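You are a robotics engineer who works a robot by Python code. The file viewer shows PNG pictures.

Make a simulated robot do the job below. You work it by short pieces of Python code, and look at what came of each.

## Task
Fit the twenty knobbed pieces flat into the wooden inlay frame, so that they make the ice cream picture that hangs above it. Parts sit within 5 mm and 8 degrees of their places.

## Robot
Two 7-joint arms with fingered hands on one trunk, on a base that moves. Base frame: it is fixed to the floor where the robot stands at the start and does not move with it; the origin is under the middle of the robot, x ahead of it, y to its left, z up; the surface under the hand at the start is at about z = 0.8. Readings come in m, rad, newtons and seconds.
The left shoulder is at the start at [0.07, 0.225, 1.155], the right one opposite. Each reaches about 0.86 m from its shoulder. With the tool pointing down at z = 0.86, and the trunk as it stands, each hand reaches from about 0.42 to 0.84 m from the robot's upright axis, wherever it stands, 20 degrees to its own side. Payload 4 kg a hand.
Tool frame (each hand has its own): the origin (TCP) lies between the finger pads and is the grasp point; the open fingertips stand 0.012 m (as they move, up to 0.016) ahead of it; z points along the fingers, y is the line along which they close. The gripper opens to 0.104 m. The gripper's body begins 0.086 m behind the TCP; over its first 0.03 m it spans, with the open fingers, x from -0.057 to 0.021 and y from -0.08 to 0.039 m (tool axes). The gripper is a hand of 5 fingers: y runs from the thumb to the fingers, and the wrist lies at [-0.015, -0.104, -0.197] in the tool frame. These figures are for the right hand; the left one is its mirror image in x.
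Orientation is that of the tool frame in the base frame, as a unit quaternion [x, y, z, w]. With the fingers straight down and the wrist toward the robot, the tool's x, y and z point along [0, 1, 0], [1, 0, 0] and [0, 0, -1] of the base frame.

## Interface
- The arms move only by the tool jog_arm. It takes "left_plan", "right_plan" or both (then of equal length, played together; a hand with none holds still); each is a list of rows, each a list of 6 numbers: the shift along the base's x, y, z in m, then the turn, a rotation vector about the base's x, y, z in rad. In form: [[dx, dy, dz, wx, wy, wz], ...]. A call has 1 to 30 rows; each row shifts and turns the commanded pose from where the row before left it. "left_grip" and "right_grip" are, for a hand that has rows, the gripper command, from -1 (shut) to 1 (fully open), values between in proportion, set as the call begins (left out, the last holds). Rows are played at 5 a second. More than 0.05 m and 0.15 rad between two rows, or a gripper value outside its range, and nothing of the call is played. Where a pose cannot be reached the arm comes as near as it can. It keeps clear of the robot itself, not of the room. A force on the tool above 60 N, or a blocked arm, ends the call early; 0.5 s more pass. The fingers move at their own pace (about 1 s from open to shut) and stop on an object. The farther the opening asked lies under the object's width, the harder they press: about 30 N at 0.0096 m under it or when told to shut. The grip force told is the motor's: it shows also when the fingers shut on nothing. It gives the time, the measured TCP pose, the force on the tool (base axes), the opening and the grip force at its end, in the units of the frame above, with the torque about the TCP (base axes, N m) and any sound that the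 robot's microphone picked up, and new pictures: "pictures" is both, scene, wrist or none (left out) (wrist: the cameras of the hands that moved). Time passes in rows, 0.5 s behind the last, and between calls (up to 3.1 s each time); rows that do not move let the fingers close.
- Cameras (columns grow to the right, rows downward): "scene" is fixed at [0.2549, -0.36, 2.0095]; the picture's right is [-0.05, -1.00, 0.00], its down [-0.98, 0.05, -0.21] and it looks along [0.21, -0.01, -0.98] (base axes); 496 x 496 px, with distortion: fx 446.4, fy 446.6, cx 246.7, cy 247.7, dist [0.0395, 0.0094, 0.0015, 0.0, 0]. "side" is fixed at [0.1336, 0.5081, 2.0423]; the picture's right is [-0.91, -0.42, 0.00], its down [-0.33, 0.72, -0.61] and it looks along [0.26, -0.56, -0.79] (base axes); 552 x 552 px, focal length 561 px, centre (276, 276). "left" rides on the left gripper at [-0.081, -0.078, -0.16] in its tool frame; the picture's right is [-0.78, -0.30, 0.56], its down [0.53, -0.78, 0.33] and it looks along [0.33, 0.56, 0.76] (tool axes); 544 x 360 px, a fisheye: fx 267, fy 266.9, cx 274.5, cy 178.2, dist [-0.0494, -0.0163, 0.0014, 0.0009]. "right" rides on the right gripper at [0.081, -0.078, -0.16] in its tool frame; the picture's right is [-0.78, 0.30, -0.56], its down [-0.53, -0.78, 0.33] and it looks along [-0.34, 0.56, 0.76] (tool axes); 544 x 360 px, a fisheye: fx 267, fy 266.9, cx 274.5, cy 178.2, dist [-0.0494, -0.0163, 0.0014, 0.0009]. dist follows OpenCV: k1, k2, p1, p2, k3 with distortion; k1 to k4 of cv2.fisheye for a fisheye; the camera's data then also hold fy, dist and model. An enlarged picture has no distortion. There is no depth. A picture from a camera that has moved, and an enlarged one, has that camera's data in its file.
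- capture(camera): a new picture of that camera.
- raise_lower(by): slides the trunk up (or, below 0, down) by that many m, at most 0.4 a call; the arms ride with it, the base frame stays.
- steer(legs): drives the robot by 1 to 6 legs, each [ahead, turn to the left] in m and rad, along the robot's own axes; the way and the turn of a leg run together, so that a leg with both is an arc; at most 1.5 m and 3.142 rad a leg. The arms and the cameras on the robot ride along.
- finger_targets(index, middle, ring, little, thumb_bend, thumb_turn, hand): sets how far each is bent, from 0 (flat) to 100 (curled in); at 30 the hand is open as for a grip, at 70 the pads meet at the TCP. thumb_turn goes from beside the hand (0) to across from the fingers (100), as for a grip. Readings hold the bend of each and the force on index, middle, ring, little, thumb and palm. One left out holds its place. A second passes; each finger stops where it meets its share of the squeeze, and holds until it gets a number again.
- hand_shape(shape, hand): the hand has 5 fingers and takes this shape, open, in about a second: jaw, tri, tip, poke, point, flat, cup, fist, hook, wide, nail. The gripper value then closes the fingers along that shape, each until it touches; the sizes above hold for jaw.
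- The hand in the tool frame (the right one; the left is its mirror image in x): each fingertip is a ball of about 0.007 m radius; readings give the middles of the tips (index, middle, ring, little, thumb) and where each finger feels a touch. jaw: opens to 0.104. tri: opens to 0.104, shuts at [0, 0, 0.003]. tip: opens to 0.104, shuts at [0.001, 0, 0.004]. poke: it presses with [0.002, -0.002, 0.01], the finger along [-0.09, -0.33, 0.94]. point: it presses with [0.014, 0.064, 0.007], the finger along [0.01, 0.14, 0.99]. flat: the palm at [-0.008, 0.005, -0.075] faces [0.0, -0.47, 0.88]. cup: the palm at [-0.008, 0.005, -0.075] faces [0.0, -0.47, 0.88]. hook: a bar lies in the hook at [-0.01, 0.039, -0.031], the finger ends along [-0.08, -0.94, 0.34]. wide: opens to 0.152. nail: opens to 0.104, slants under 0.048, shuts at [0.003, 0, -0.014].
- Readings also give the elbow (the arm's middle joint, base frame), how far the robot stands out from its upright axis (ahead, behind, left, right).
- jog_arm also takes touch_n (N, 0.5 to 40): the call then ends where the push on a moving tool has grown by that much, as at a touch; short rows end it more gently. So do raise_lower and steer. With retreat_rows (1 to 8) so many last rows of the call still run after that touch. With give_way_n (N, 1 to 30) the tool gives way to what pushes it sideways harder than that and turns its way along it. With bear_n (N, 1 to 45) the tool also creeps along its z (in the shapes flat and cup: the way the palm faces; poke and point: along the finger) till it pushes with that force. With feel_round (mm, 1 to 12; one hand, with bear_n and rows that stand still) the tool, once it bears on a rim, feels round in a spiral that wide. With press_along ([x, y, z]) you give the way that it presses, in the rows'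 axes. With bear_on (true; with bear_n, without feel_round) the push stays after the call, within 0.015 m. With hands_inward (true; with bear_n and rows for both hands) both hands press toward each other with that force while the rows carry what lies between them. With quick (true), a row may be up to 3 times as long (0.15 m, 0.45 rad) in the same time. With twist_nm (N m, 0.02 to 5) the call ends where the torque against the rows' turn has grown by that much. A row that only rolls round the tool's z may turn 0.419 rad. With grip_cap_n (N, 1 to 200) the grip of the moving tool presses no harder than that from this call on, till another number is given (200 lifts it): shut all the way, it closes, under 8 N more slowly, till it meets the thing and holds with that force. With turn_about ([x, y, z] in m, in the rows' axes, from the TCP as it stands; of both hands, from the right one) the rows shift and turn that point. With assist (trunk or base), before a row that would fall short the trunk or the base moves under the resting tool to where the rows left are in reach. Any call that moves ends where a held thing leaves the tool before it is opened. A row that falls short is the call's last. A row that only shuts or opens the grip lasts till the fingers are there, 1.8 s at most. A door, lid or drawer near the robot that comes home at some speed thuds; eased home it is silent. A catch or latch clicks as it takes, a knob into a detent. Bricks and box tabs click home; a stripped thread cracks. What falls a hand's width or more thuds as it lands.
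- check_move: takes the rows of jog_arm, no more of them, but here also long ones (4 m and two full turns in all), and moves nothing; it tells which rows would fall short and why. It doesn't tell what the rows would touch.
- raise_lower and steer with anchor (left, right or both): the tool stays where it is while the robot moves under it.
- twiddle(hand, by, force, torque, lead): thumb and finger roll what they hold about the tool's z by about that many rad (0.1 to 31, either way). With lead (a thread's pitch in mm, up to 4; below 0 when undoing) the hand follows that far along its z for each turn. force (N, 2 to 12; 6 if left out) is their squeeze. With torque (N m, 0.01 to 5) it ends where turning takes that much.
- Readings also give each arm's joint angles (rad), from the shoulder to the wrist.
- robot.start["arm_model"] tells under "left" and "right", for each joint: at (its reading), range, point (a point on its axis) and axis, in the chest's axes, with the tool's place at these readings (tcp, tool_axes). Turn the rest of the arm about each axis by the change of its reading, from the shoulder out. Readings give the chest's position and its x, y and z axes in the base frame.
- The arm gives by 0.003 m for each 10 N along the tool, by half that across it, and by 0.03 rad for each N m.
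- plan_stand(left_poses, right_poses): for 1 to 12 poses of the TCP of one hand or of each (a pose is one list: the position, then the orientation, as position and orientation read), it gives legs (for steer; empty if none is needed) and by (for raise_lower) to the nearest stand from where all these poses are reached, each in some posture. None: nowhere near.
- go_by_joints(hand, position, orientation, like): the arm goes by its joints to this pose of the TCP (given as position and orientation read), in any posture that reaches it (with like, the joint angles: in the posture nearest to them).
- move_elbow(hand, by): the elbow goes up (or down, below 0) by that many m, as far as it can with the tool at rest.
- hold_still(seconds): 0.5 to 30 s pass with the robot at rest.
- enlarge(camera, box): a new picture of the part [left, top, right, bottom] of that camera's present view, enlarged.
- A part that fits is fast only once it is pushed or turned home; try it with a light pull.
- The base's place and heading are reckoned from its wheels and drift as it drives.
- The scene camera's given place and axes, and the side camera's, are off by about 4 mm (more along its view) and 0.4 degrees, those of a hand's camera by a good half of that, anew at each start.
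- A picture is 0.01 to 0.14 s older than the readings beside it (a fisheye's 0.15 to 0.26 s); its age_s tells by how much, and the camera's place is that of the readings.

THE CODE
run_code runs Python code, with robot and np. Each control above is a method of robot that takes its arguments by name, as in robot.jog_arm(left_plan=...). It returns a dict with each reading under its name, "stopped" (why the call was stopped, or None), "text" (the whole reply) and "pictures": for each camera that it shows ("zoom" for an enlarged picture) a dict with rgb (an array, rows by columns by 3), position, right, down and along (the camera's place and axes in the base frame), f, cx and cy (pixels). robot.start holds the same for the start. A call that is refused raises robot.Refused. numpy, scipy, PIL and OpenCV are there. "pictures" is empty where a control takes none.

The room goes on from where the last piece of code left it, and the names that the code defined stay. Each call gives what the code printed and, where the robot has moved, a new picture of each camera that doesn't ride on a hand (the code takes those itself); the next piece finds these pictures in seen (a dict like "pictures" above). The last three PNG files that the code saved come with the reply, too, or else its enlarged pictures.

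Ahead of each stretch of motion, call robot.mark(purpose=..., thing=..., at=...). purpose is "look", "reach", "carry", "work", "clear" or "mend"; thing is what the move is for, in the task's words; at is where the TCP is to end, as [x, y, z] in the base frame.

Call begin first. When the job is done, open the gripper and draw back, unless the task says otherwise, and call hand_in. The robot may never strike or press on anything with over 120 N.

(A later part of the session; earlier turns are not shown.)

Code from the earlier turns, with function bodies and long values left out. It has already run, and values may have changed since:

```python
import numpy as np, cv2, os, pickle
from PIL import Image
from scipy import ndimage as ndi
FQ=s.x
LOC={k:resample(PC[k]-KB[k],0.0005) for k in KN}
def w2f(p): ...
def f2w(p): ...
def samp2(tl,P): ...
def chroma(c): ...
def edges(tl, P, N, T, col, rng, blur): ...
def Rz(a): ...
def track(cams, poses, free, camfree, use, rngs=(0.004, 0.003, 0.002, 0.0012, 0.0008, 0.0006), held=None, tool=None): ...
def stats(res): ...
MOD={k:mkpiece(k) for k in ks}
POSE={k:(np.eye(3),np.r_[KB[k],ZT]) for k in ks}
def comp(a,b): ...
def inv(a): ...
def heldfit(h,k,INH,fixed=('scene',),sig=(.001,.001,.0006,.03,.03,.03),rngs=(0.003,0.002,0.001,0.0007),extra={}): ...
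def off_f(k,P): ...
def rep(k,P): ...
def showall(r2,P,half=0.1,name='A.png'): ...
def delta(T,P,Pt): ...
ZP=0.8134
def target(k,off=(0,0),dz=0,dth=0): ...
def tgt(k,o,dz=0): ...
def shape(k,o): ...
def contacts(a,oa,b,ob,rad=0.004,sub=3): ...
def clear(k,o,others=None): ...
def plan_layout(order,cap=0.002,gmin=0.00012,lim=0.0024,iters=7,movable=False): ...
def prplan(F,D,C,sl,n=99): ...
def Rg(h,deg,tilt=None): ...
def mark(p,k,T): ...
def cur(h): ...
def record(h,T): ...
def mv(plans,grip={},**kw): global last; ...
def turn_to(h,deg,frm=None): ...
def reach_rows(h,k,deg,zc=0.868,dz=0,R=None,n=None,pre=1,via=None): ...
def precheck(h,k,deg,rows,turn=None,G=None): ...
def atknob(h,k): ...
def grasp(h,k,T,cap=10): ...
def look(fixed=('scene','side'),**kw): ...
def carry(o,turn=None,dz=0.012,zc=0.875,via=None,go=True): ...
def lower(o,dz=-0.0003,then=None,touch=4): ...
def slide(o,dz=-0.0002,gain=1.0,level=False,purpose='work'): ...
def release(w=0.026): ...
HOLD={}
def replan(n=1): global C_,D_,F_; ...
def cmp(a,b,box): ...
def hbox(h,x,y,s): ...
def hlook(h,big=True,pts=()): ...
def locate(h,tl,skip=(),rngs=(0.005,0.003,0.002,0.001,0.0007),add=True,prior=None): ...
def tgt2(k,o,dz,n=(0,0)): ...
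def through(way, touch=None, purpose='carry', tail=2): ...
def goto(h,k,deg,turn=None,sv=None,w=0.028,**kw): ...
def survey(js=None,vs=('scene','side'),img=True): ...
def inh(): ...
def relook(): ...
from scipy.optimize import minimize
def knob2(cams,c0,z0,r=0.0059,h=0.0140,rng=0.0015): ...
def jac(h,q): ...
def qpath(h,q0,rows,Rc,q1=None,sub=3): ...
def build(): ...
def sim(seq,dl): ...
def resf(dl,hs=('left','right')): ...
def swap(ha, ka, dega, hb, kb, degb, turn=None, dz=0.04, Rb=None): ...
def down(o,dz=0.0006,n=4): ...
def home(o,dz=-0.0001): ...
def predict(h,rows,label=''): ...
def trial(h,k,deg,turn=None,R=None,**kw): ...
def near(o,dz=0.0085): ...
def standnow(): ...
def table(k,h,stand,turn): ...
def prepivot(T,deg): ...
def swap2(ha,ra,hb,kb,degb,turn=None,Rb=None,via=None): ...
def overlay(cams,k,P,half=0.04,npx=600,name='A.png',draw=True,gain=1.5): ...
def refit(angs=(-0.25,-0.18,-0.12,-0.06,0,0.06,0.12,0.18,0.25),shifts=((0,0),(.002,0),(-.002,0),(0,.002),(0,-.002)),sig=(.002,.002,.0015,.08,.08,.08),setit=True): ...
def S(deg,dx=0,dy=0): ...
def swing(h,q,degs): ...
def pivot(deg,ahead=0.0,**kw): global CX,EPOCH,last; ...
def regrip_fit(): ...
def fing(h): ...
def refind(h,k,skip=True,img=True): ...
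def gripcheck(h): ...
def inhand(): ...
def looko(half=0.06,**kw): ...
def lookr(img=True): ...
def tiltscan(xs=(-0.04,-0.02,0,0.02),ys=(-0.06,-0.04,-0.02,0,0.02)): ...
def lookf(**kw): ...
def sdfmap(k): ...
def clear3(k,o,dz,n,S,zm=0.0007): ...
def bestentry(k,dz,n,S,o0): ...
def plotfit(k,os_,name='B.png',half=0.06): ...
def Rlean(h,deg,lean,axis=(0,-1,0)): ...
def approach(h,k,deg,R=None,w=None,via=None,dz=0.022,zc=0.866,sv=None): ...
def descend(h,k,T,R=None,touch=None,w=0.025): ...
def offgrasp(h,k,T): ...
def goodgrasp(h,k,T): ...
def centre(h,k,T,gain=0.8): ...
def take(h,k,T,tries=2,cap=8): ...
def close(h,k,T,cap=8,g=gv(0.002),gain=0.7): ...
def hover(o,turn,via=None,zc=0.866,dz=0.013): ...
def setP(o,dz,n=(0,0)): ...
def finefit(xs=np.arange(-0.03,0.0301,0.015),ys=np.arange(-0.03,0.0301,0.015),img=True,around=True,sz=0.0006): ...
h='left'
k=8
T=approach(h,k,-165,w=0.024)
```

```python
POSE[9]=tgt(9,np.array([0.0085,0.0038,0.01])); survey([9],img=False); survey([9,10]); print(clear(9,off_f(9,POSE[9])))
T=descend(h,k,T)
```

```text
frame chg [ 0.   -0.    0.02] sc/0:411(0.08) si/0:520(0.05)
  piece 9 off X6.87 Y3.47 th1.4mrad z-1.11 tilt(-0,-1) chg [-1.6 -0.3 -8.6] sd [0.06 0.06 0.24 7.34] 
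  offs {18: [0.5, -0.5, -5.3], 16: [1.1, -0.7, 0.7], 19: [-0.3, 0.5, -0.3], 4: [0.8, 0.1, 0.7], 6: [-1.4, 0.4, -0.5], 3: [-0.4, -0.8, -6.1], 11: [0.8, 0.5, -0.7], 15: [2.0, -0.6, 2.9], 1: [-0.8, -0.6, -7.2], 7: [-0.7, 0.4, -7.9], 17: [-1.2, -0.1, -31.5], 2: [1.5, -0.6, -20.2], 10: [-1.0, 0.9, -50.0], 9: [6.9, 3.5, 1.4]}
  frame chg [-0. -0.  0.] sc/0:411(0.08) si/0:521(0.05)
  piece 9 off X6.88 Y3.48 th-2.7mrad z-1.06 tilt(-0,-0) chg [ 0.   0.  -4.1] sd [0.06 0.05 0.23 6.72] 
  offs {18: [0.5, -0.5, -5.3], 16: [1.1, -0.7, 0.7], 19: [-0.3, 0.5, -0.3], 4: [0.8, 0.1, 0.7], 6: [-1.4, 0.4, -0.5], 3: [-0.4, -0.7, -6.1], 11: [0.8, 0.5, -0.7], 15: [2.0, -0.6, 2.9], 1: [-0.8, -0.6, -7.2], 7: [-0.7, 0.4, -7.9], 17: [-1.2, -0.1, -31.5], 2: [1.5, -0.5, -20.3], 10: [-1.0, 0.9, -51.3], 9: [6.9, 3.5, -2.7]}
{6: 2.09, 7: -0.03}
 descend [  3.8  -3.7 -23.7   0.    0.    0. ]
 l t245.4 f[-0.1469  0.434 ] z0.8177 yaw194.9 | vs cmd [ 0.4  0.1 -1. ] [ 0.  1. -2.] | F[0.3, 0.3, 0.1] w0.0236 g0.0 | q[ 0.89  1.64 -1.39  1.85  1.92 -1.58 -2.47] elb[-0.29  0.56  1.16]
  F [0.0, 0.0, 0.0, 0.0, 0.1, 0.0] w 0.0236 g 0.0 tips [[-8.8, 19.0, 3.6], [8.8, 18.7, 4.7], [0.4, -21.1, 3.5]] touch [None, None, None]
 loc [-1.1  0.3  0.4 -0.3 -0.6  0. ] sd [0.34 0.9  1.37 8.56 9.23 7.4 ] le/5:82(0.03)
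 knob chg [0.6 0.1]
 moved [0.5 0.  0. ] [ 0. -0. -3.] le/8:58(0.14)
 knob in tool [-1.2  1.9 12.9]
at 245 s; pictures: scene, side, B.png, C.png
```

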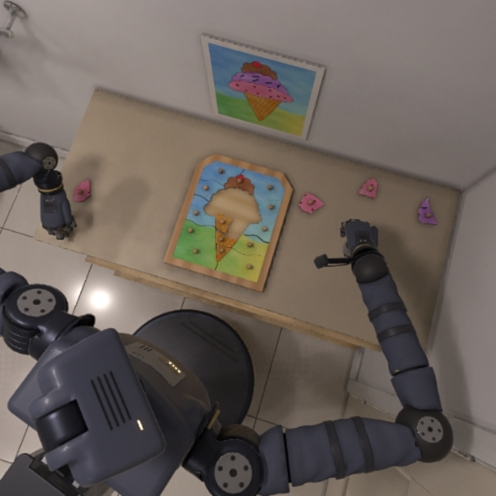

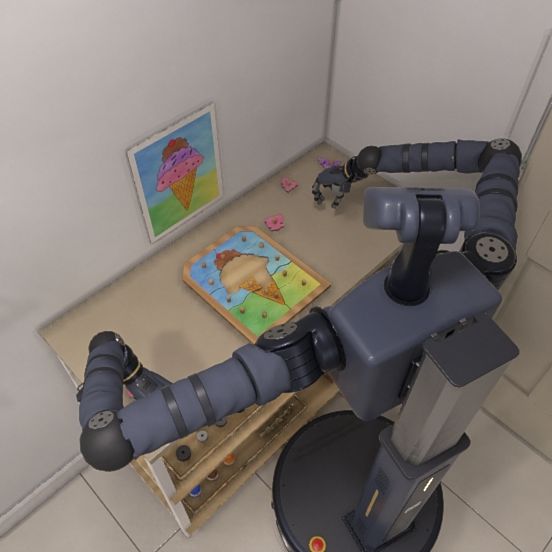

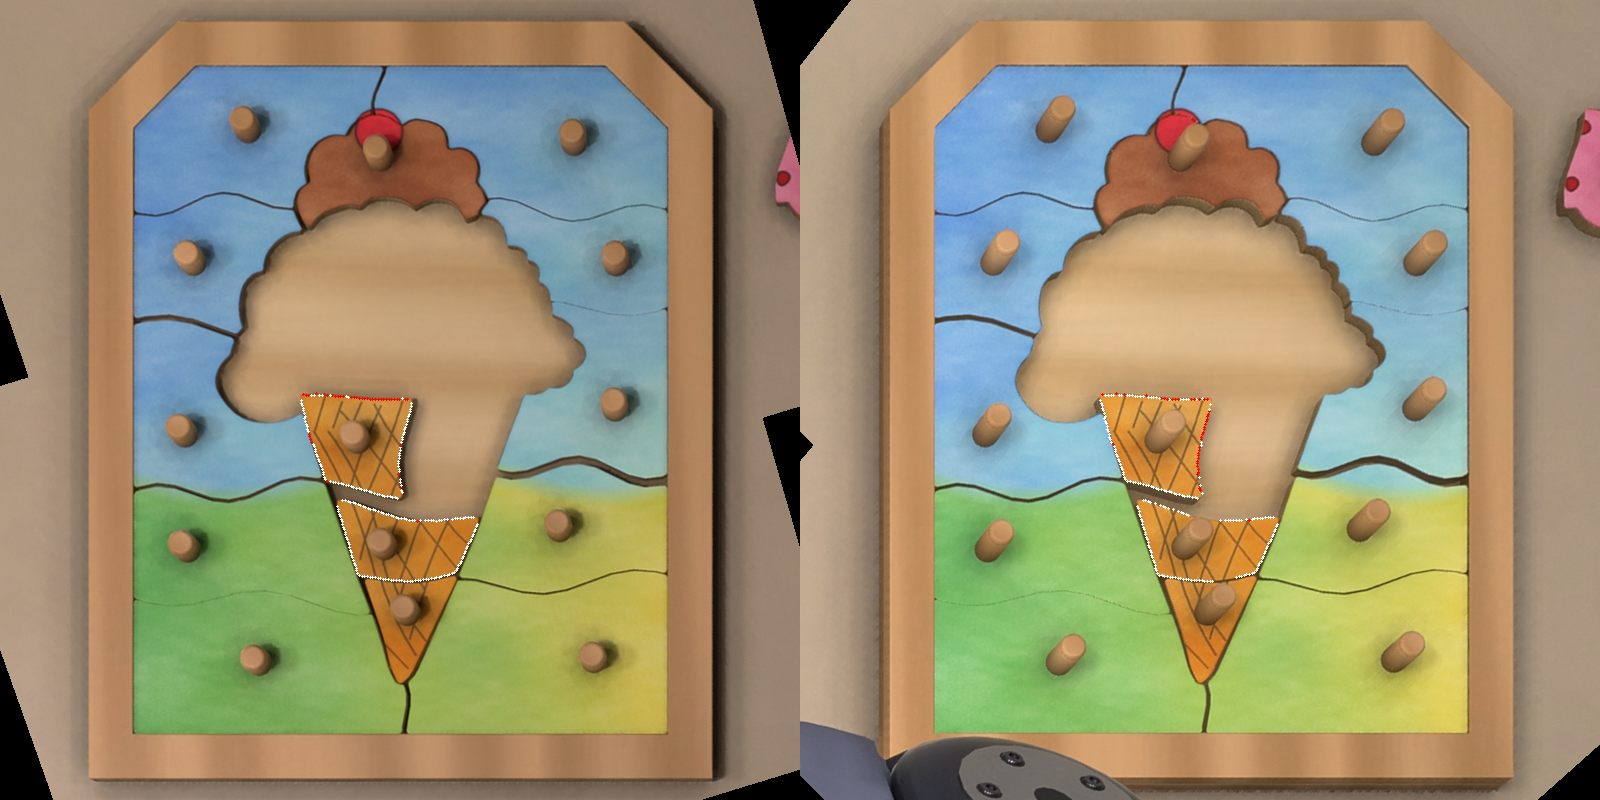

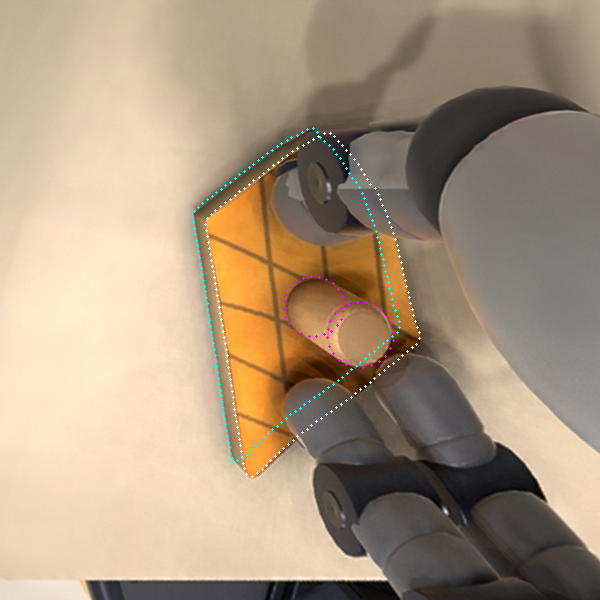

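```python
T=refind(h,k,skip=False,img=False)
T=centre(h,k,T); print(np.round(offgrasp(h,k,T)*1e3,1))
```

```text
loc [-1.   0.6  0.7 -1.4  0.3 -1.3] sd [0.2  0.27 0.48 6.14 6.87 3.51] le/5:82(0.04) le/8:57(0.08)
 knob chg [-0.1  0.1]
 moved [-0.1  0.1 -0. ] [ 0. -0.  0.] le/8:55(0.08)
 knob in tool [-1.   2.1 13.2]
 l t246.1 f[-0.1496  0.4346] z0.8191 yaw194.9 | vs cmd [-0.5 -0.  -0.3] [-1. -1. -1.] | F[-0.2, -0.8, 0.1] w0.0236 g0.0 | q[ 0.89  1.65 -1.39  1.86  1.92 -1.58 -2.48] elb[-0.29  0.57  1.16]
  F [0.0, 0.0, 0.1, 0.0, 0.0, 0.0] w 0.0236 g 0.0 tips [[-8.8, 19.0, 3.6], [8.8, 18.7, 4.7], [0.4, -21.1, 3.5]] touch [None, None, None]
 loc [-0.7  0.8 -0.2  0.1 -0.3  0.5] sd [0.36 0.96 1.52 8.62 9.35 7.46] le/5:78(0.03)
 knob chg [ 0.1 -0. ]
 moved [ 0.1 -0.1  0. ] [ 0. -0.  2.] le/8:57(0.11)
 knob in tool [ 0.5 -0.5 14. ]
[-0.3 -0.5 -0.5]
at 246 s; pictures: scene, side, C.png
```

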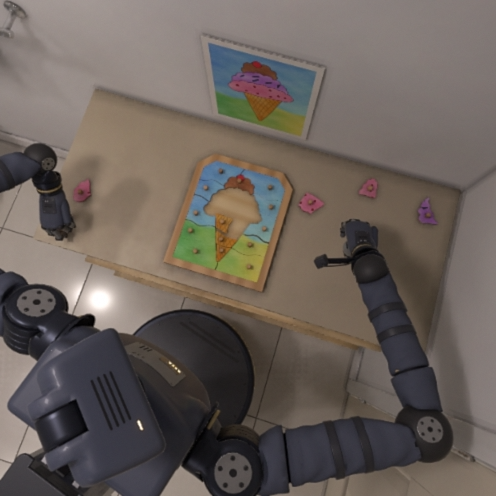

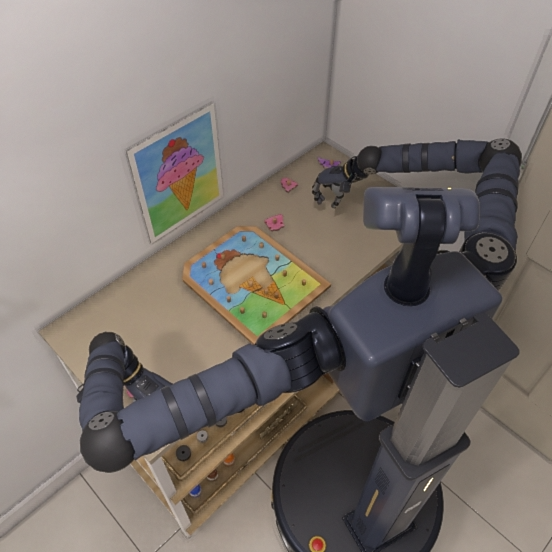

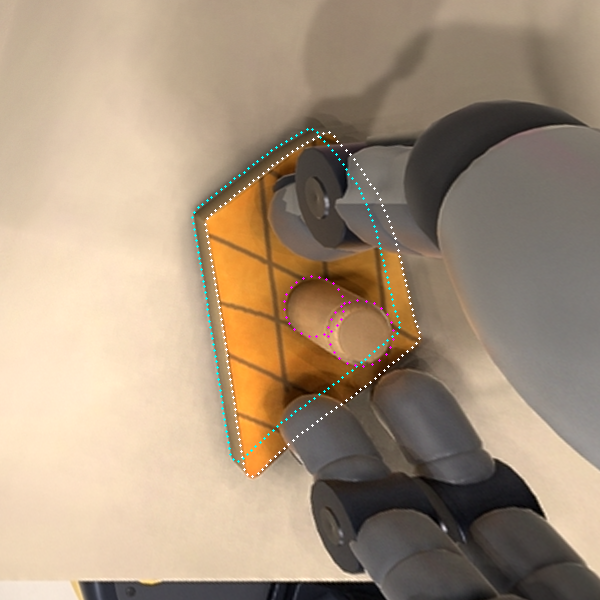

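```python
def bestdrop(k,o0=(0,0,0),pen=0.08,cap=3.0):
    S=sdfmap(k); o0=np.array(o0,float)
    f=lambda x:-min(clear3(k,[x[0]*1e-3,x[1]*1e-3,x[2]*0.02],0,(0,0),S)[0]*1e3,cap)+pen*np.abs(x-o0).sum()
    s=min((minimize(f,o0,method='Nelder-Mead',options=dict(xatol=0.03,fatol=0.005,initial_simplex=o0+np.random.randn(4,3)*1.5)) for _ in range(6)),key=lambda s:s.fun)
    o=np.array([s.x[0]*1e-3,s.x[1]*1e-3,s.x[2]*0.02]); print(' best drop',np.round(o*1e3,1),clear(k,o)); return o
o8=bestdrop(8)
T=refind(h,k,skip=False,img=False)
if close(h,k,T): hover(o8,150.7,via=Rz(FQ[2])@[0.03,0,0])
```

```text
best drop [3.8 0.9 3. ] {15: 3.08, 1: 3.83, 9: 3.04}
 loc [-0.6  1.   0.1 -0.2  0.7 -0.8] sd [0.22 0.31 0.59 6.53 7.24 3.68] le/5:78(0.04) le/8:62(0.12)
 knob chg [0.  0.2]
 moved [-0.   0.1  0. ] [ 0. -0.  0.] le/8:52(0.09)
 knob in tool [ 0.6 -0.4 14.3]
 l t247.8 f[-0.1495  0.4347] z0.8191 yaw194.9 | vs cmd [-0.3 -0.  -0.2] [-1. -0. -1.] | F[-1.0, 0.4, 0.2] w0.0033 g7.7 | q[ 0.89  1.65 -1.39  1.86  1.92 -1.58 -2.48] elb[-0.29  0.57  1.16]
  F [3.7, 5.2, 0.0, 0.1, 6.4, 0.0] w 0.0033 g 7.7 tips [[-9.0, 4.8, 4.2], [8.8, 7.6, 4.0], [-0.1, -10.6, 1.8]] touch [[-4.7, 1.5, 3.8], [5.3, 4.1, 4.0], [0.3, -6.0, 3.5]]
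  knob by tips [0.8 0.7] res [-0.3 -0.5 -0.4] angles [157.  41. -95.]
 loc [ 0.1 -0.2  0.   0.  -0.2 -0.2] sd [0.14 0.28 0.42 1.95 1.97 1.87] le/5:78(0.04)
 knob chg [-0.6 -1.3]
 moved [-0.3 -1.7  0. ] [ 1.  1. 17.] le/8:73(0.12)
in hand [ 2.2 -0.1 14.3] [    4.    10. -1000.] [[-0.009, 0.0048, 0.0042], [0.0088, 0.0076, 0.004], [-0.0001, -0.0106, 0.0018]]
24 every row is in reach
 l t253.2 f[-0.0157 -0.0271] z0.8406 yaw-14.7 | vs cmd [1.4 0.1 0.3] [-1. -2.  3.] | F[0.2, 0.1, 0.1] w0.0039 g8.0 | q[ 1.01  0.54 -1.36  2.03  0.44 -1.59  1.39] elb[-0.1   0.32  1.01]
 fingers [4.5, 6.1, 0.0, 0.0, 6.2, 0.0]
  F [4.5, 6.1, 0.0, 0.0, 6.2, 0.0] w 0.0039 g 8.0 tips [[-8.4, 3.9, 4.1], [8.6, 6.2, 3.3], [-0.1, -10.6, 1.8]] touch [[-4.4, 2.4, 4.4], [5.8, 3.9, 4.0], [1.3, -5.8, 2.8]]
 loc [-0.2 -1.   0.6  2.8  0.8  2.2] sd [0.05 0.05 0.09 0.91 0.7  0.42] le/1:207(0.09) le/2:31(0.13) le/3:151(0.13) le/6:133(0.11) le/7:156(0.10) le/9:38(0.15) le/10:86(0.11) le/11:22(0.02) le/14:113(0.19) le/15:207(0.09) le/16:147(0.22) le/17:83(0.06) le/18:213(0.07) le/19:22(0.59) le/0:44(0.31)
 held [-0.01  0.   -0.   -0.14  0.04  0.04] sd [ 0.93  0.94  0.6  29.83 29.83 29.75] le/8:2(0.36)
 tool err [ 3.28 -2.16 -0.36] [-2.1  1.1  6.7]
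piece 8 off X7.04 Y-1.28 th9.8mrad z11.64 tilt(-13,6) clear {15: 2.1, 1: 2.71, 9: 5.42}
5 0 (0, 0) piece 8 off X7.11 Y-1.06 th10.7mrad z11.69 tilt(-13,9) le/8:5(0.14) [ 1.4  1.4  1.4 76.7 78.4 76.9]
4 0.07 (0, 0) piece 8 off X7.08 Y-1.11 th80.2mrad z11.67 tilt(-13,7) le/8:4(0.07) [ 1.8  1.5  1.5 78.4 79.5 79.6]
3 -0.07 (0, 0) piece 8 off X7.03 Y-1.23 th-61.7mrad z11.65 tilt(-12,6) le/8:3(0.24) [ 2.   1.6  1.5 77.3 79.2 69.9]
2 0.14 (0, 0) piece 8 off X7.03 Y-1.37 th148.1mrad z11.61 tilt(-13,6) le/8:2(0.23) [ 1.9  1.7  1.5 79.  78.6 77.9]
0 -0.14 (0, 0) piece 8 off X7.04 Y-1.27 th-130.2mrad z11.64 tilt(-13,8)  [ 2.   2.   1.5 80.  80.  80. ]
{15: 2.33, 1: 2.92, 9: 5.18}
 fine piece 8 off X6.22 Y-0.68 th31.6mrad z11.68 tilt(-18,5) best 8 sd [15.7 17.8  0.6  0.2 12.1  0. ] {15: 2.32, 1: 2.59, 9: 4.98}
in hand [ 2.5 -1.  14.2] [    2.     6. -1000.] [[-0.0084, 0.0039, 0.0041], [0.0086, 0.0062, 0.0033], [-0.0001, -0.0106, 0.0018]]
at 253 s; pictures: scene, side, C.png, A.png
```

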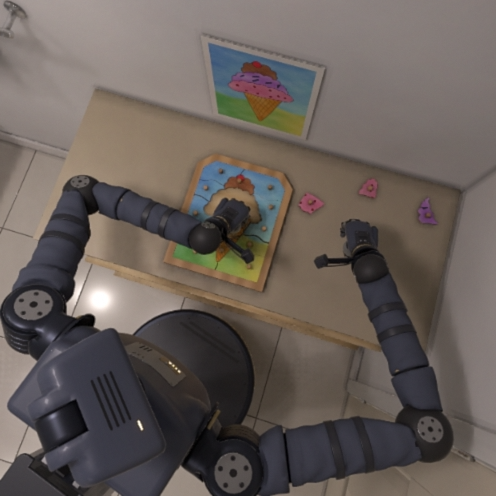

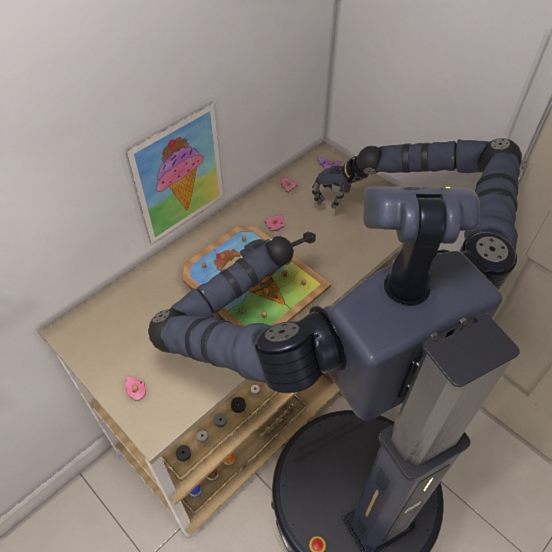

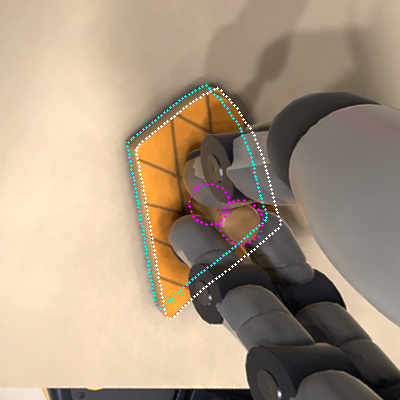

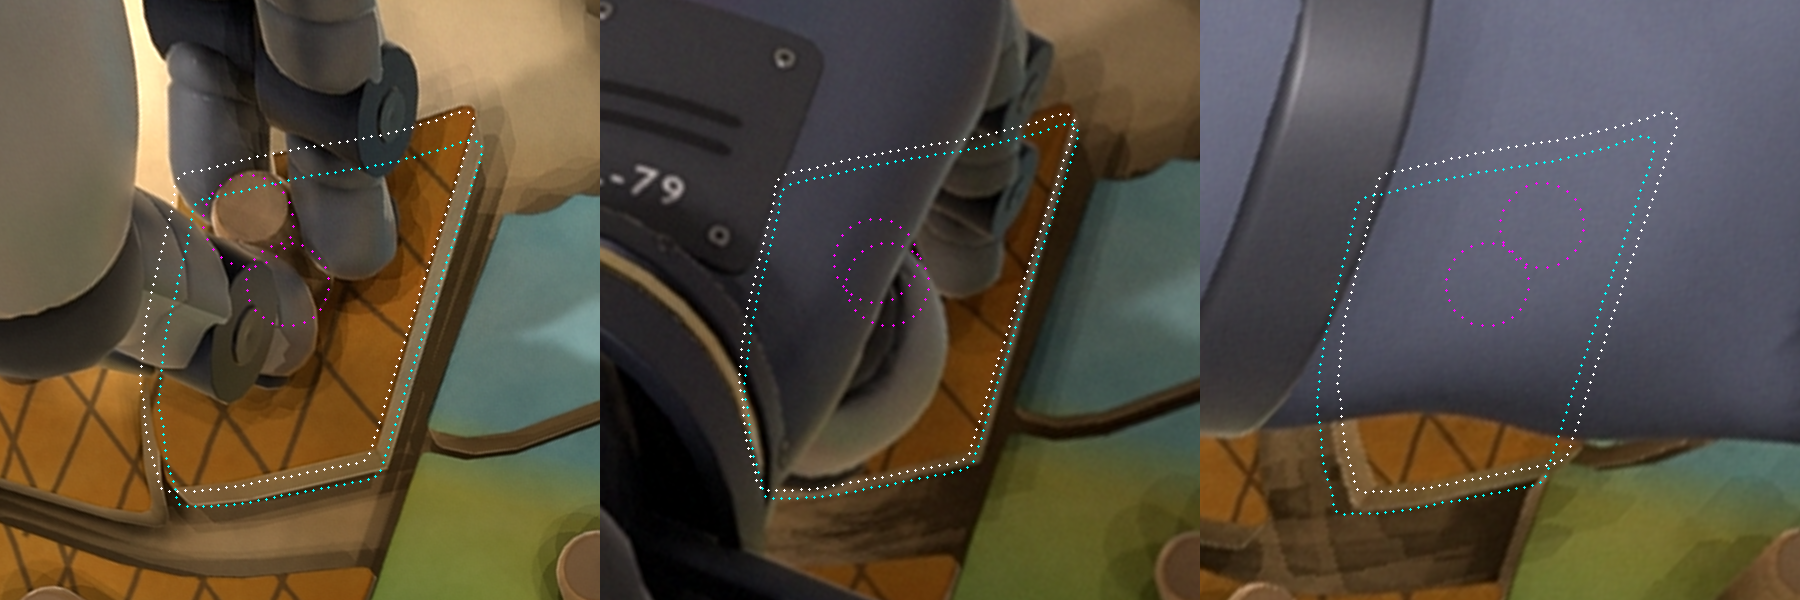

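```python
COL0=globals().get('COL0',{})
def shade(k,f):
    COL0.setdefault(k,MOD[k]['col'].copy()); MOD[k]['col']=COL0[k]*f
cams=HOLD['r2']['cams']; P=HOLD['P']
pts=np.array([[0.0,0,0]])+np.r_[f2w(w2f(P[1])+np.array([-0.018,-0.006])),P[1][2]]
print([samp2(tl,pts[None])[0].round() for tl in cams.values()],np.median(MOD[8]['col'],0))
P00=HOLD['P']
for f in(0.7,0.55,0.42):
    shade(8,f); HOLD['P']=P00; print(f); refit(angs=(-0.07,0,0.07),shifts=((0,0),),sig=(.002,.002,.0007,.04,.04,.1),setit=False)
```

```text
[array([[[83., 51., 15.]]], dtype=float32), array([[[63., 40., 16.]]], dtype=float32), array([[[34., 32., 37.]]], dtype=float32)] [192.85371396 125.53225588  46.96061564]
0.7
77 0 (0, 0) piece 8 off X4.29 Y-0.07 th48.8mrad z11.60 tilt(-28,7) le/8:60(0.08) sc/8:4(0.18) si/8:20(0.12) [ 0.6  0.4  0.7 36.8 37.7 19.5]
76 0.07 (0, 0) piece 8 off X4.28 Y-0.10 th53.2mrad z11.60 tilt(-23,7) le/8:60(0.09) sc/8:3(0.14) si/8:19(0.11) [ 0.6  0.5  0.7 37.6 38.1 20.4]
41 -0.07 (0, 0) piece 8 off X6.62 Y-0.77 th46.0mrad z11.68 tilt(-21,6) le/8:43(0.07) [ 0.6  0.4  0.7 33.  38.4 21. ]
0.55
81 -0.07 (0, 0) piece 8 off X4.27 Y-0.04 th43.8mrad z11.57 tilt(-33,11) le/8:59(0.06) sc/8:4(0.52) si/8:25(0.16) [ 0.5  0.4  0.7 33.9 34.7 17.4]
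68 0 (0, 0) piece 8 off X4.82 Y-1.05 th87.4mrad z11.57 tilt(-28,6) le/8:47(0.20) sc/8:5(0.47) si/8:21(0.06) [ 0.4  0.3  0.6 32.8 30.4 21.1]
67 0.07 (0, 0) piece 8 off X4.78 Y-1.05 th95.2mrad z11.58 tilt(-20,3) le/8:43(0.21) sc/8:8(0.42) si/8:21(0.07) [ 0.4  0.3  0.6 31.2 31.4 20.2]
0.42
98 -0.07 (0, 0) piece 8 off X4.26 Y-0.03 th44.5mrad z11.56 tilt(-34,10) le/8:57(0.09) sc/8:20(0.27) si/8:24(0.11) [ 0.5  0.4  0.6 31.4 34.8 15.8]
80 0 (0, 0) piece 8 off X4.85 Y-1.18 th89.3mrad z11.58 tilt(-28,6) le/8:44(0.22) sc/8:24(0.28) si/8:21(0.07) [ 0.4  0.3  0.6 30.9 33.1 18.3]
79 0.07 (0, 0) piece 8 off X4.81 Y-1.13 th94.5mrad z11.57 tilt(-22,3) le/8:43(0.23) sc/8:23(0.31) si/8:21(0.07) [ 0.4  0.3  0.6 30.3 32.3 18.5]
at 253 s; pictures: A.png
```

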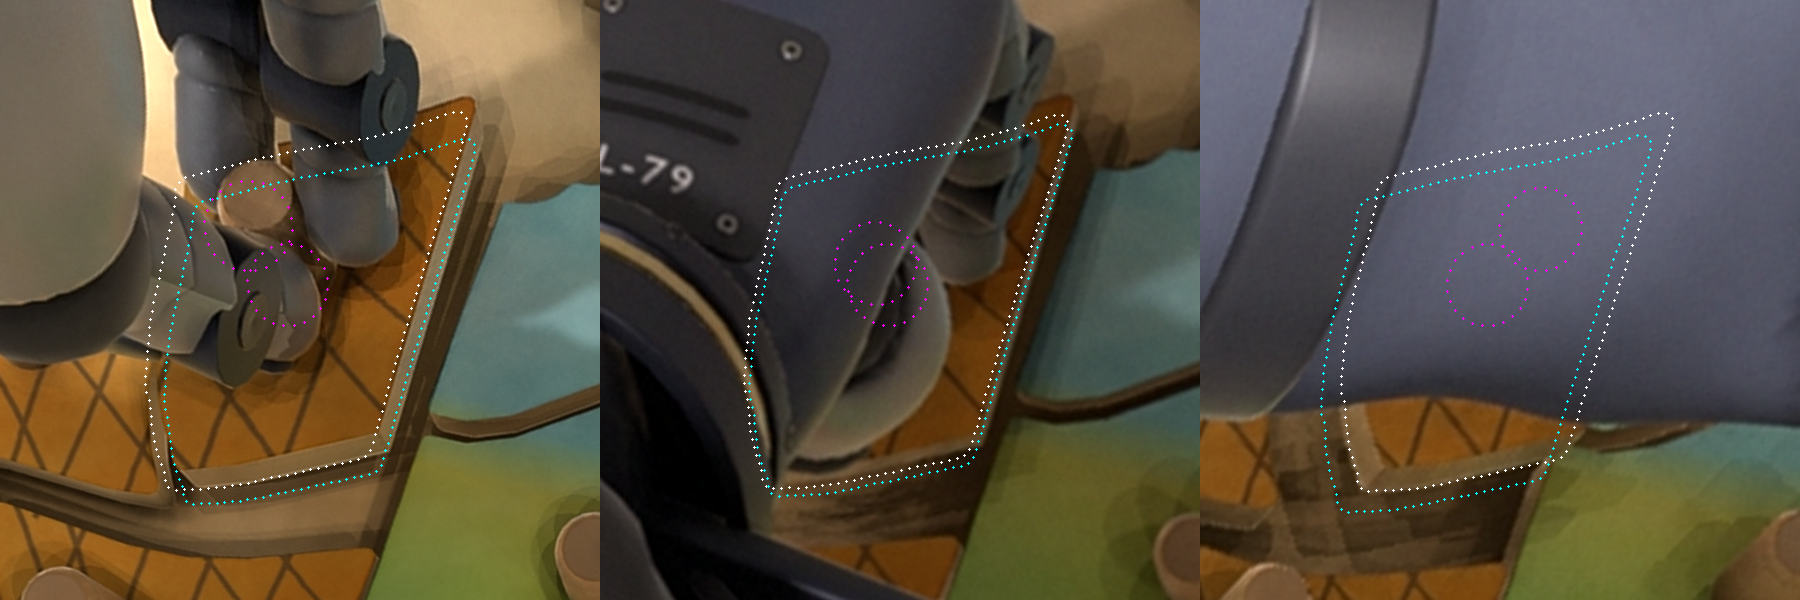

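```python
def fitfrom(o,dz,n=(0,0),rngs=(0.0012,0.001,0.0007,0.0007),sig=(.001,.001,.0006,.03,.03,.05),it=3):
    k=HOLD['k']; cams=HOLD['r2']['cams']; ps=dict(POSE); ps[k]=tgt2(k,o,dz,n)
    for i in range(it):
        r=track(cams,ps,{k:sig},{},{v:[k] for v in cams},rngs=rngs,held=k,tool=True); ps=r['poses']
    P=ps[k]; HOLD.update(P=P,INH=comp(inv(HOLD['T']),P),r2=r); print(rep(k,P),stats(r),clear(k,off_f(k,P))); inh()
    overlay(cams,k,P,half=float(np.ptp(LOC[k],axis=0).max())*0.5+0.014)
shade(8,0.45); fitfrom((0.0071,-0.0015,0.085),0.0126,(-0.01,0.005))
```

```text
piece 8 off X7.41 Y-1.11 th56.7mrad z11.70 tilt(-6,10) le/8:58(0.03) sc/8:18(0.28) si/8:6(0.06) {15: 2.07, 1: 2.16, 9: 5.03}
in hand [ 2.4  0.2 14.3] [   10.    17. -1000.] [[-0.0084, 0.0039, 0.0041], [0.0086, 0.0062, 0.0033], [-0.0001, -0.0106, 0.0018]]
at 253 s; pictures: A.png
```

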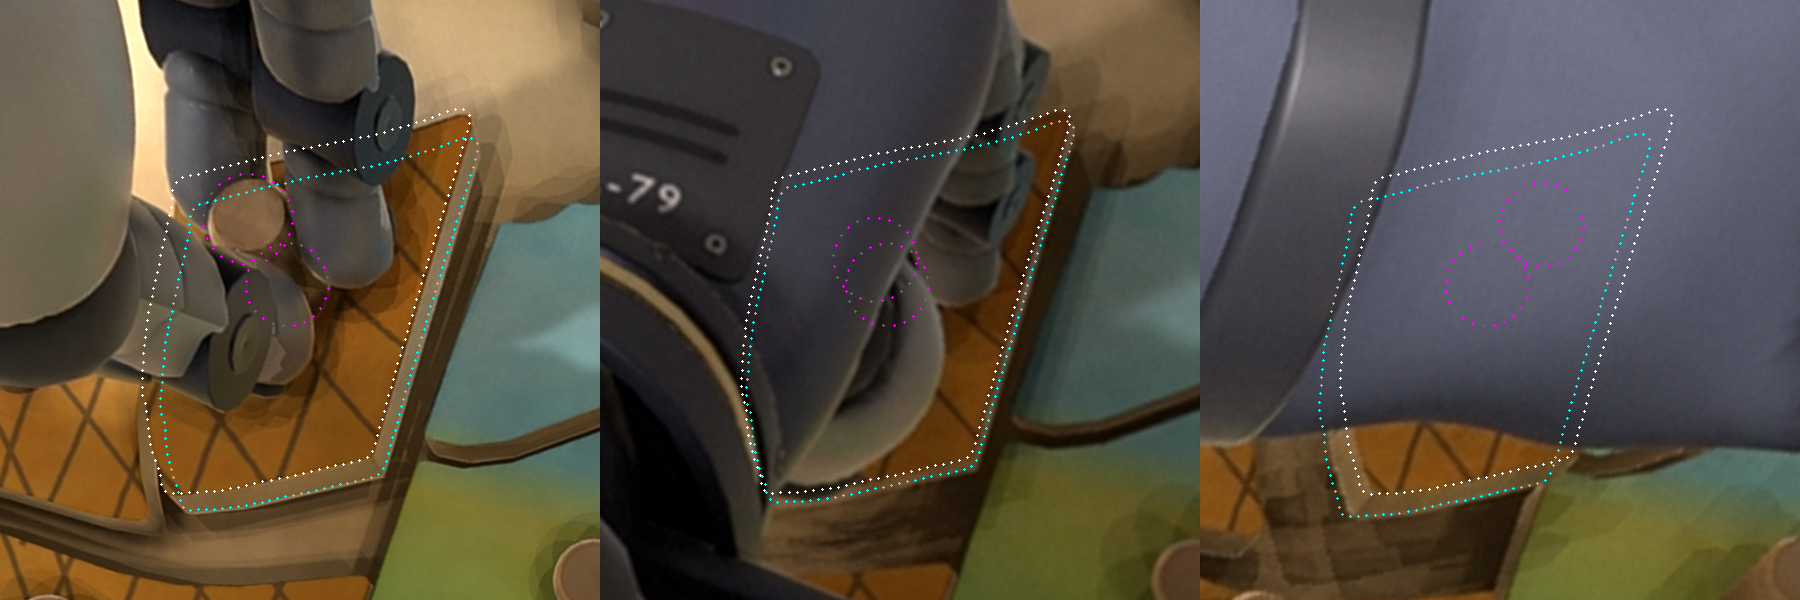

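```python
def looks(n=None,it=3):
    look(); P=HOLD['P']; k=HOLD['k']; fitfrom(off_f(k,P),P[1][2]-ZP,(Rz(-FQ[2])@P[0][:,2])[:2] if n is None else n,it=it)
for o in[(-0.5,-0.4,0),(-0.8,0,0),(-1,-0.3,0)]: print(o,clear(8,np.array(o)*1e-3))
setP((0.0074,-0.0011,0.058),0.0126,(-0.006,0.006))
through([(tgt2(8,(0.0042,0.0008,0.0),0.0008),4,'v')],touch=5); looks()
```

```text
(-0.5, -0.4, 0) {15: 0.28, 1: 1.27, 10: 2.15, 9: 3.79}
(-0.8, 0, 0) {15: 0.55, 1: 1.55, 10: 1.85, 9: 3.38}
(-1, -0.3, 0) {15: 0.2, 1: 1.21, 10: 1.65, 9: 3.66}
 l t254.6 f[-0.0197 -0.0236] z0.8288 yaw-18.2 | vs cmd [0.8 1.8 0.2] [-1. -1. -1.] | F[0.4, -1.0, -0.8] w0.0036 g8.2 | q[ 1.    0.56 -1.38  2.03  0.43 -1.53  1.35] elb[-0.1   0.33  1.  ]
 loc [-0.3 -1.4  0.2  1.9 -0.4 -0.5] sd [0.05 0.04 0.09 0.85 0.68 0.4 ] le/1:207(0.07) le/2:28(0.13) le/3:180(0.12) le/6:123(0.10) le/7:138(0.09) le/9:42(0.13) le/10:86(0.10) le/11:14(0.02) le/14:118(0.13) le/15:209(0.06) le/16:150(0.21) le/17:86(0.07) le/18:190(0.08) le/19:25(0.32) le/0:129(0.15)
 held [-1.03 -0.2  -0.18  2.92  0.19  8.5 ] sd [ 0.56  0.52  0.55 28.48 27.13 16.8 ] le/8:38(0.17) sc/8:29(0.18) si/8:4(0.32)
 tool err [-0.33  0.94  0.88] [ 0.3 -3.4 -3.6]
piece 8 off X3.03 Y1.20 th4.8mrad z0.50 tilt(-2,-3) clear {15: 3.09, 1: 3.82, 10: 5.62, 9: 2.67}
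piece 8 off X1.49 Y1.87 th18.3mrad z0.29 tilt(-13,-1) le/8:56(0.17) sc/8:21(0.34) si/8:16(0.27) {15: 3.24, 1: 3.76, 10: 3.86, 9: 2.03}
in hand [ 1.8 -2.2 14.7] [    2.     9. -1000.] [[-0.0091, 0.0057, 0.0039], [0.0086, 0.0062, 0.0033], [-0.0001, -0.0106, 0.0018]]
at 255 s; pictures: scene, side, A.png
```

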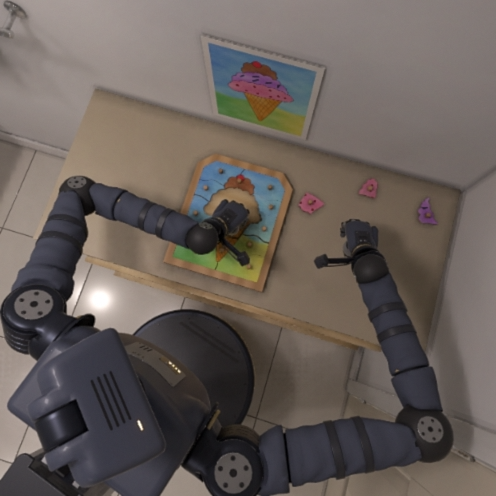

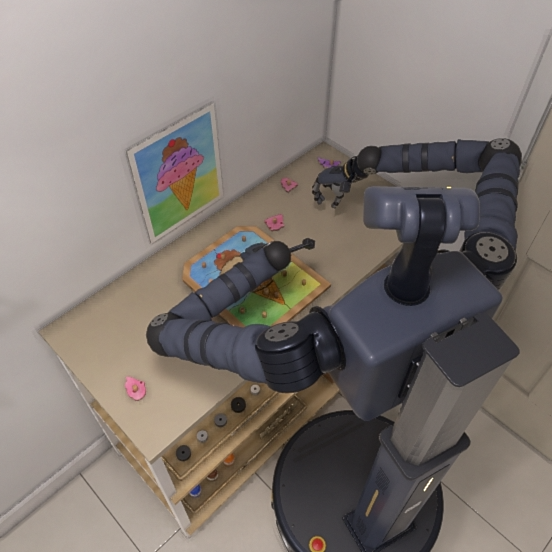

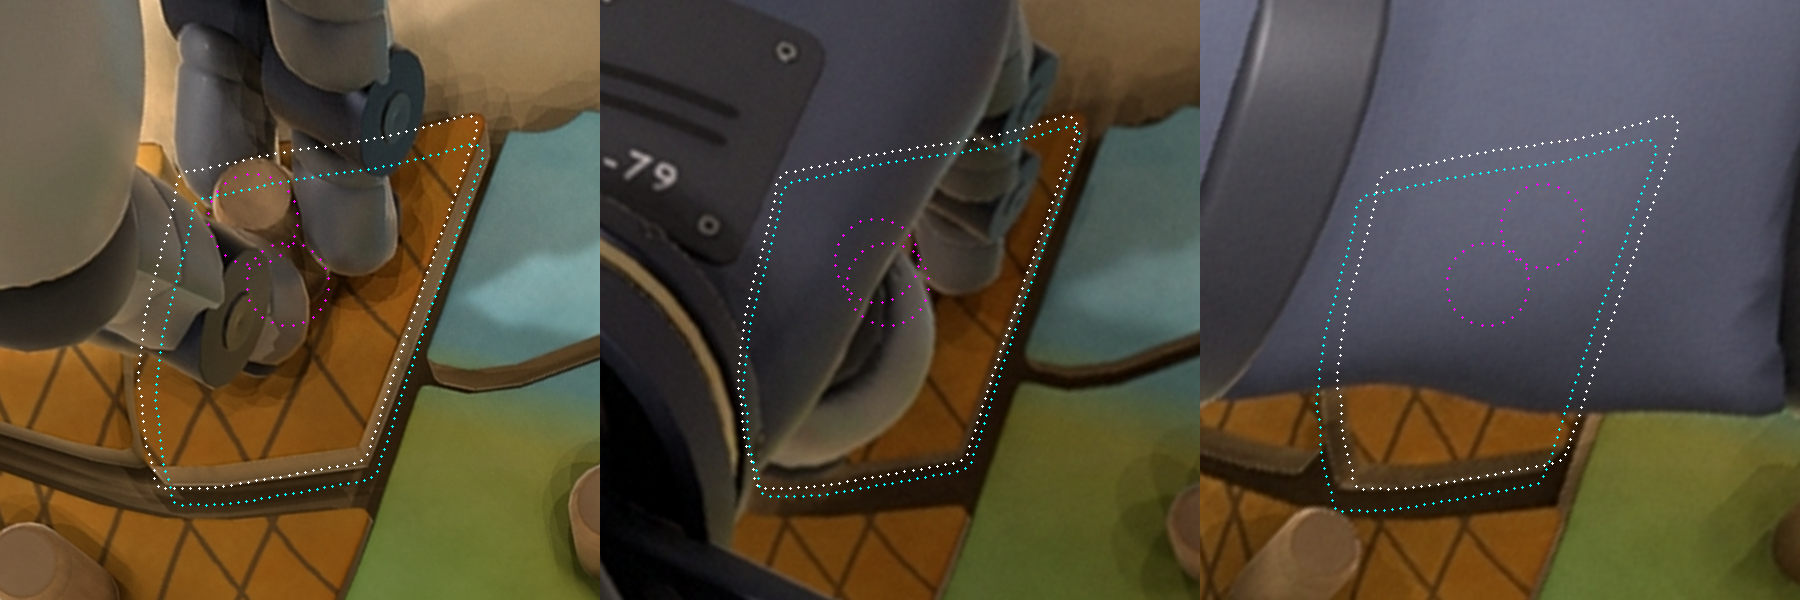

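```python
_edges0=edges
def edges_sat(tl,P,N,T,col,rng,blur):
    # orange pieces: edge = drop of saturation, whatever the light
    ce=chroma(np.median(col,0))
    if not(ce[0]>0.3 and ce[1]<-0.7): return _edges0(tl,P,N,T,col,rng,blur)
    st=max(blur/2.5,rng/45); pad=5*blur+0.0005; s=np.arange(-int((rng+pad)/st),int((rng+pad)/st)+1)*st; tt=np.array([-1,0,1])*0.0003
    pr,ok=samp2(tl,P[:,None,None]+tt[None,:,None,None]*T[:,None,None]+s[None,None,:,None]*N[:,None,None]); pr=pr.mean(1).clip(0); ok=ok.all((1,2))
    f=(pr[...,0]-pr[...,2])/(pr[...,0]+pr[...,2]+12); sg=max(blur/st*0.7,0.8); o=int(round((2.4*blur+0.0002)/st))
    sm=ndi.gaussian_filter1d(f,sg*1.3,axis=1); ins=np.roll(sm,o,1); out=np.roll(sm,-o,1); g=-ndi.gaussian_filter1d(f,sg,axis=1,order=1)
    rg=np.roll(ndi.gaussian_filter1d(pr[...,0]/(pr[...,1]+4),sg*1.3,axis=1),o,1)
    pk=(g>=np.roll(g,1,1))&(g>np.roll(g,-1,1))&(abs(s)<=rng); sc=((ins-out)*10).clip(0,2.5)*pk*(ins>0.47)*(rg>1.25)*(out>0.12)
    j=(sc*np.exp(-0.5*(s/rng)**2)).argmax(1).clip(1,len(s)-2); i=np.arange(len(P)); a,b,c=g[i,j-1],g[i,j],g[i,j+1]
    return s[j]+st*(0.5*(a-c)/np.minimum(a-2*b+c,-1e-9)).clip(-1,1),sc[i,j]*ok
shade(8,1.0); edges=edges_sat
fitfrom((0.004,0.0016,0.0),0.0014,(0,0)); Image.open('A.png').save('B.png')
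o=off_f(8,HOLD['P'])
if abs(o[0]-0.004)>0.0008 or abs(o[1]-0.0016)>0.0008: setP((0.004,0.0016,0.0),0.0014)
else: setP(o,HOLD['P'][1][2]-ZP)
through([(tgt2(8,(-0.0009,-0.0001,0.0),0.0005),3,'l')],purpose='work',grip_cap_n=2.5); looks(); fing('left')
```

```text
piece 8 off X3.54 Y1.50 th-16.8mrad z0.56 tilt(24,-13) le/8:75(0.04) sc/8:50(0.07) si/8:11(0.43) {15: 3.1, 1: 4.61, 9: 2.06}
in hand [ 2.1 -0.1 14.5] [   3.   47. -999.] [[-0.0091, 0.0057, 0.0039], [0.0086, 0.0062, 0.0033], [-0.0001, -0.0106, 0.0018]]
 l t256.1 f[-0.0237 -0.0274] z0.8279 yaw-17.3 | vs cmd [ 0.3 -0.9  0.3] [-1.  1. -1.] | F[-0.4, 0.8, -0.1] w0.0045 g2.3 | q[ 0.99  0.55 -1.38  2.04  0.42 -1.56  1.37] elb[-0.1   0.33  1.  ]
 loc [-1.3 -0.9 -0.3 -1.2  3.3  1.1] sd [0.06 0.05 0.08 0.81 0.79 0.38] le/1:189(0.22) le/2:30(0.11) le/3:223(0.12) le/6:98(0.14) le/7:118(0.08) le/9:32(0.13) le/10:104(0.14) le/14:106(0.22) le/15:150(0.27) le/16:178(0.17) le/17:76(0.20) le/18:177(0.07) le/19:21(0.31) le/0:35(0.32)
 held [ -0.7    0.2   -0.09   0.12 -11.15  -1.41] sd [ 0.28  0.27  0.42 18.78 21.69 14.34] le/8:47(0.07) sc/8:30(0.16) si/8:15(0.26)
 tool err [-0.34 -0.24  0.01] [-3.5  1.4  1.7]
piece 8 off X-1.99 Y-0.44 th0.4mrad z-0.58 tilt(-9,-0) clear {15: -0.26, 1: 0.74, 10: 0.65, 9: 3.8}
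piece 8 off X-1.97 Y-0.45 th-7.2mrad z-0.40 tilt(-26,-12) le/8:51(0.04) sc/8:31(0.16) si/8:16(0.23) {15: -0.42, 1: 0.82, 10: 0.8, 9: 3.67}
in hand [ 1.8 -0.7 14.4] [  -15.    -1. -1000.] [[-0.0091, 0.0057, 0.0039], [0.0086, 0.0062, 0.0033], [0.0008, -0.0131, 0.003]]
  F [1.4, 3.1, 0.1, 0.0, 2.3, 0.0] w 0.0045 g 2.3 tips [[-9.1, 5.7, 3.9], [8.6, 6.2, 3.3], [0.8, -13.1, 3.0]] touch [[-3.4, 3.3, 4.2], [5.0, 4.6, 4.0], [0.7, -7.9, 3.7]]
at 256 s; pictures: scene, side, B.png, A.png
```

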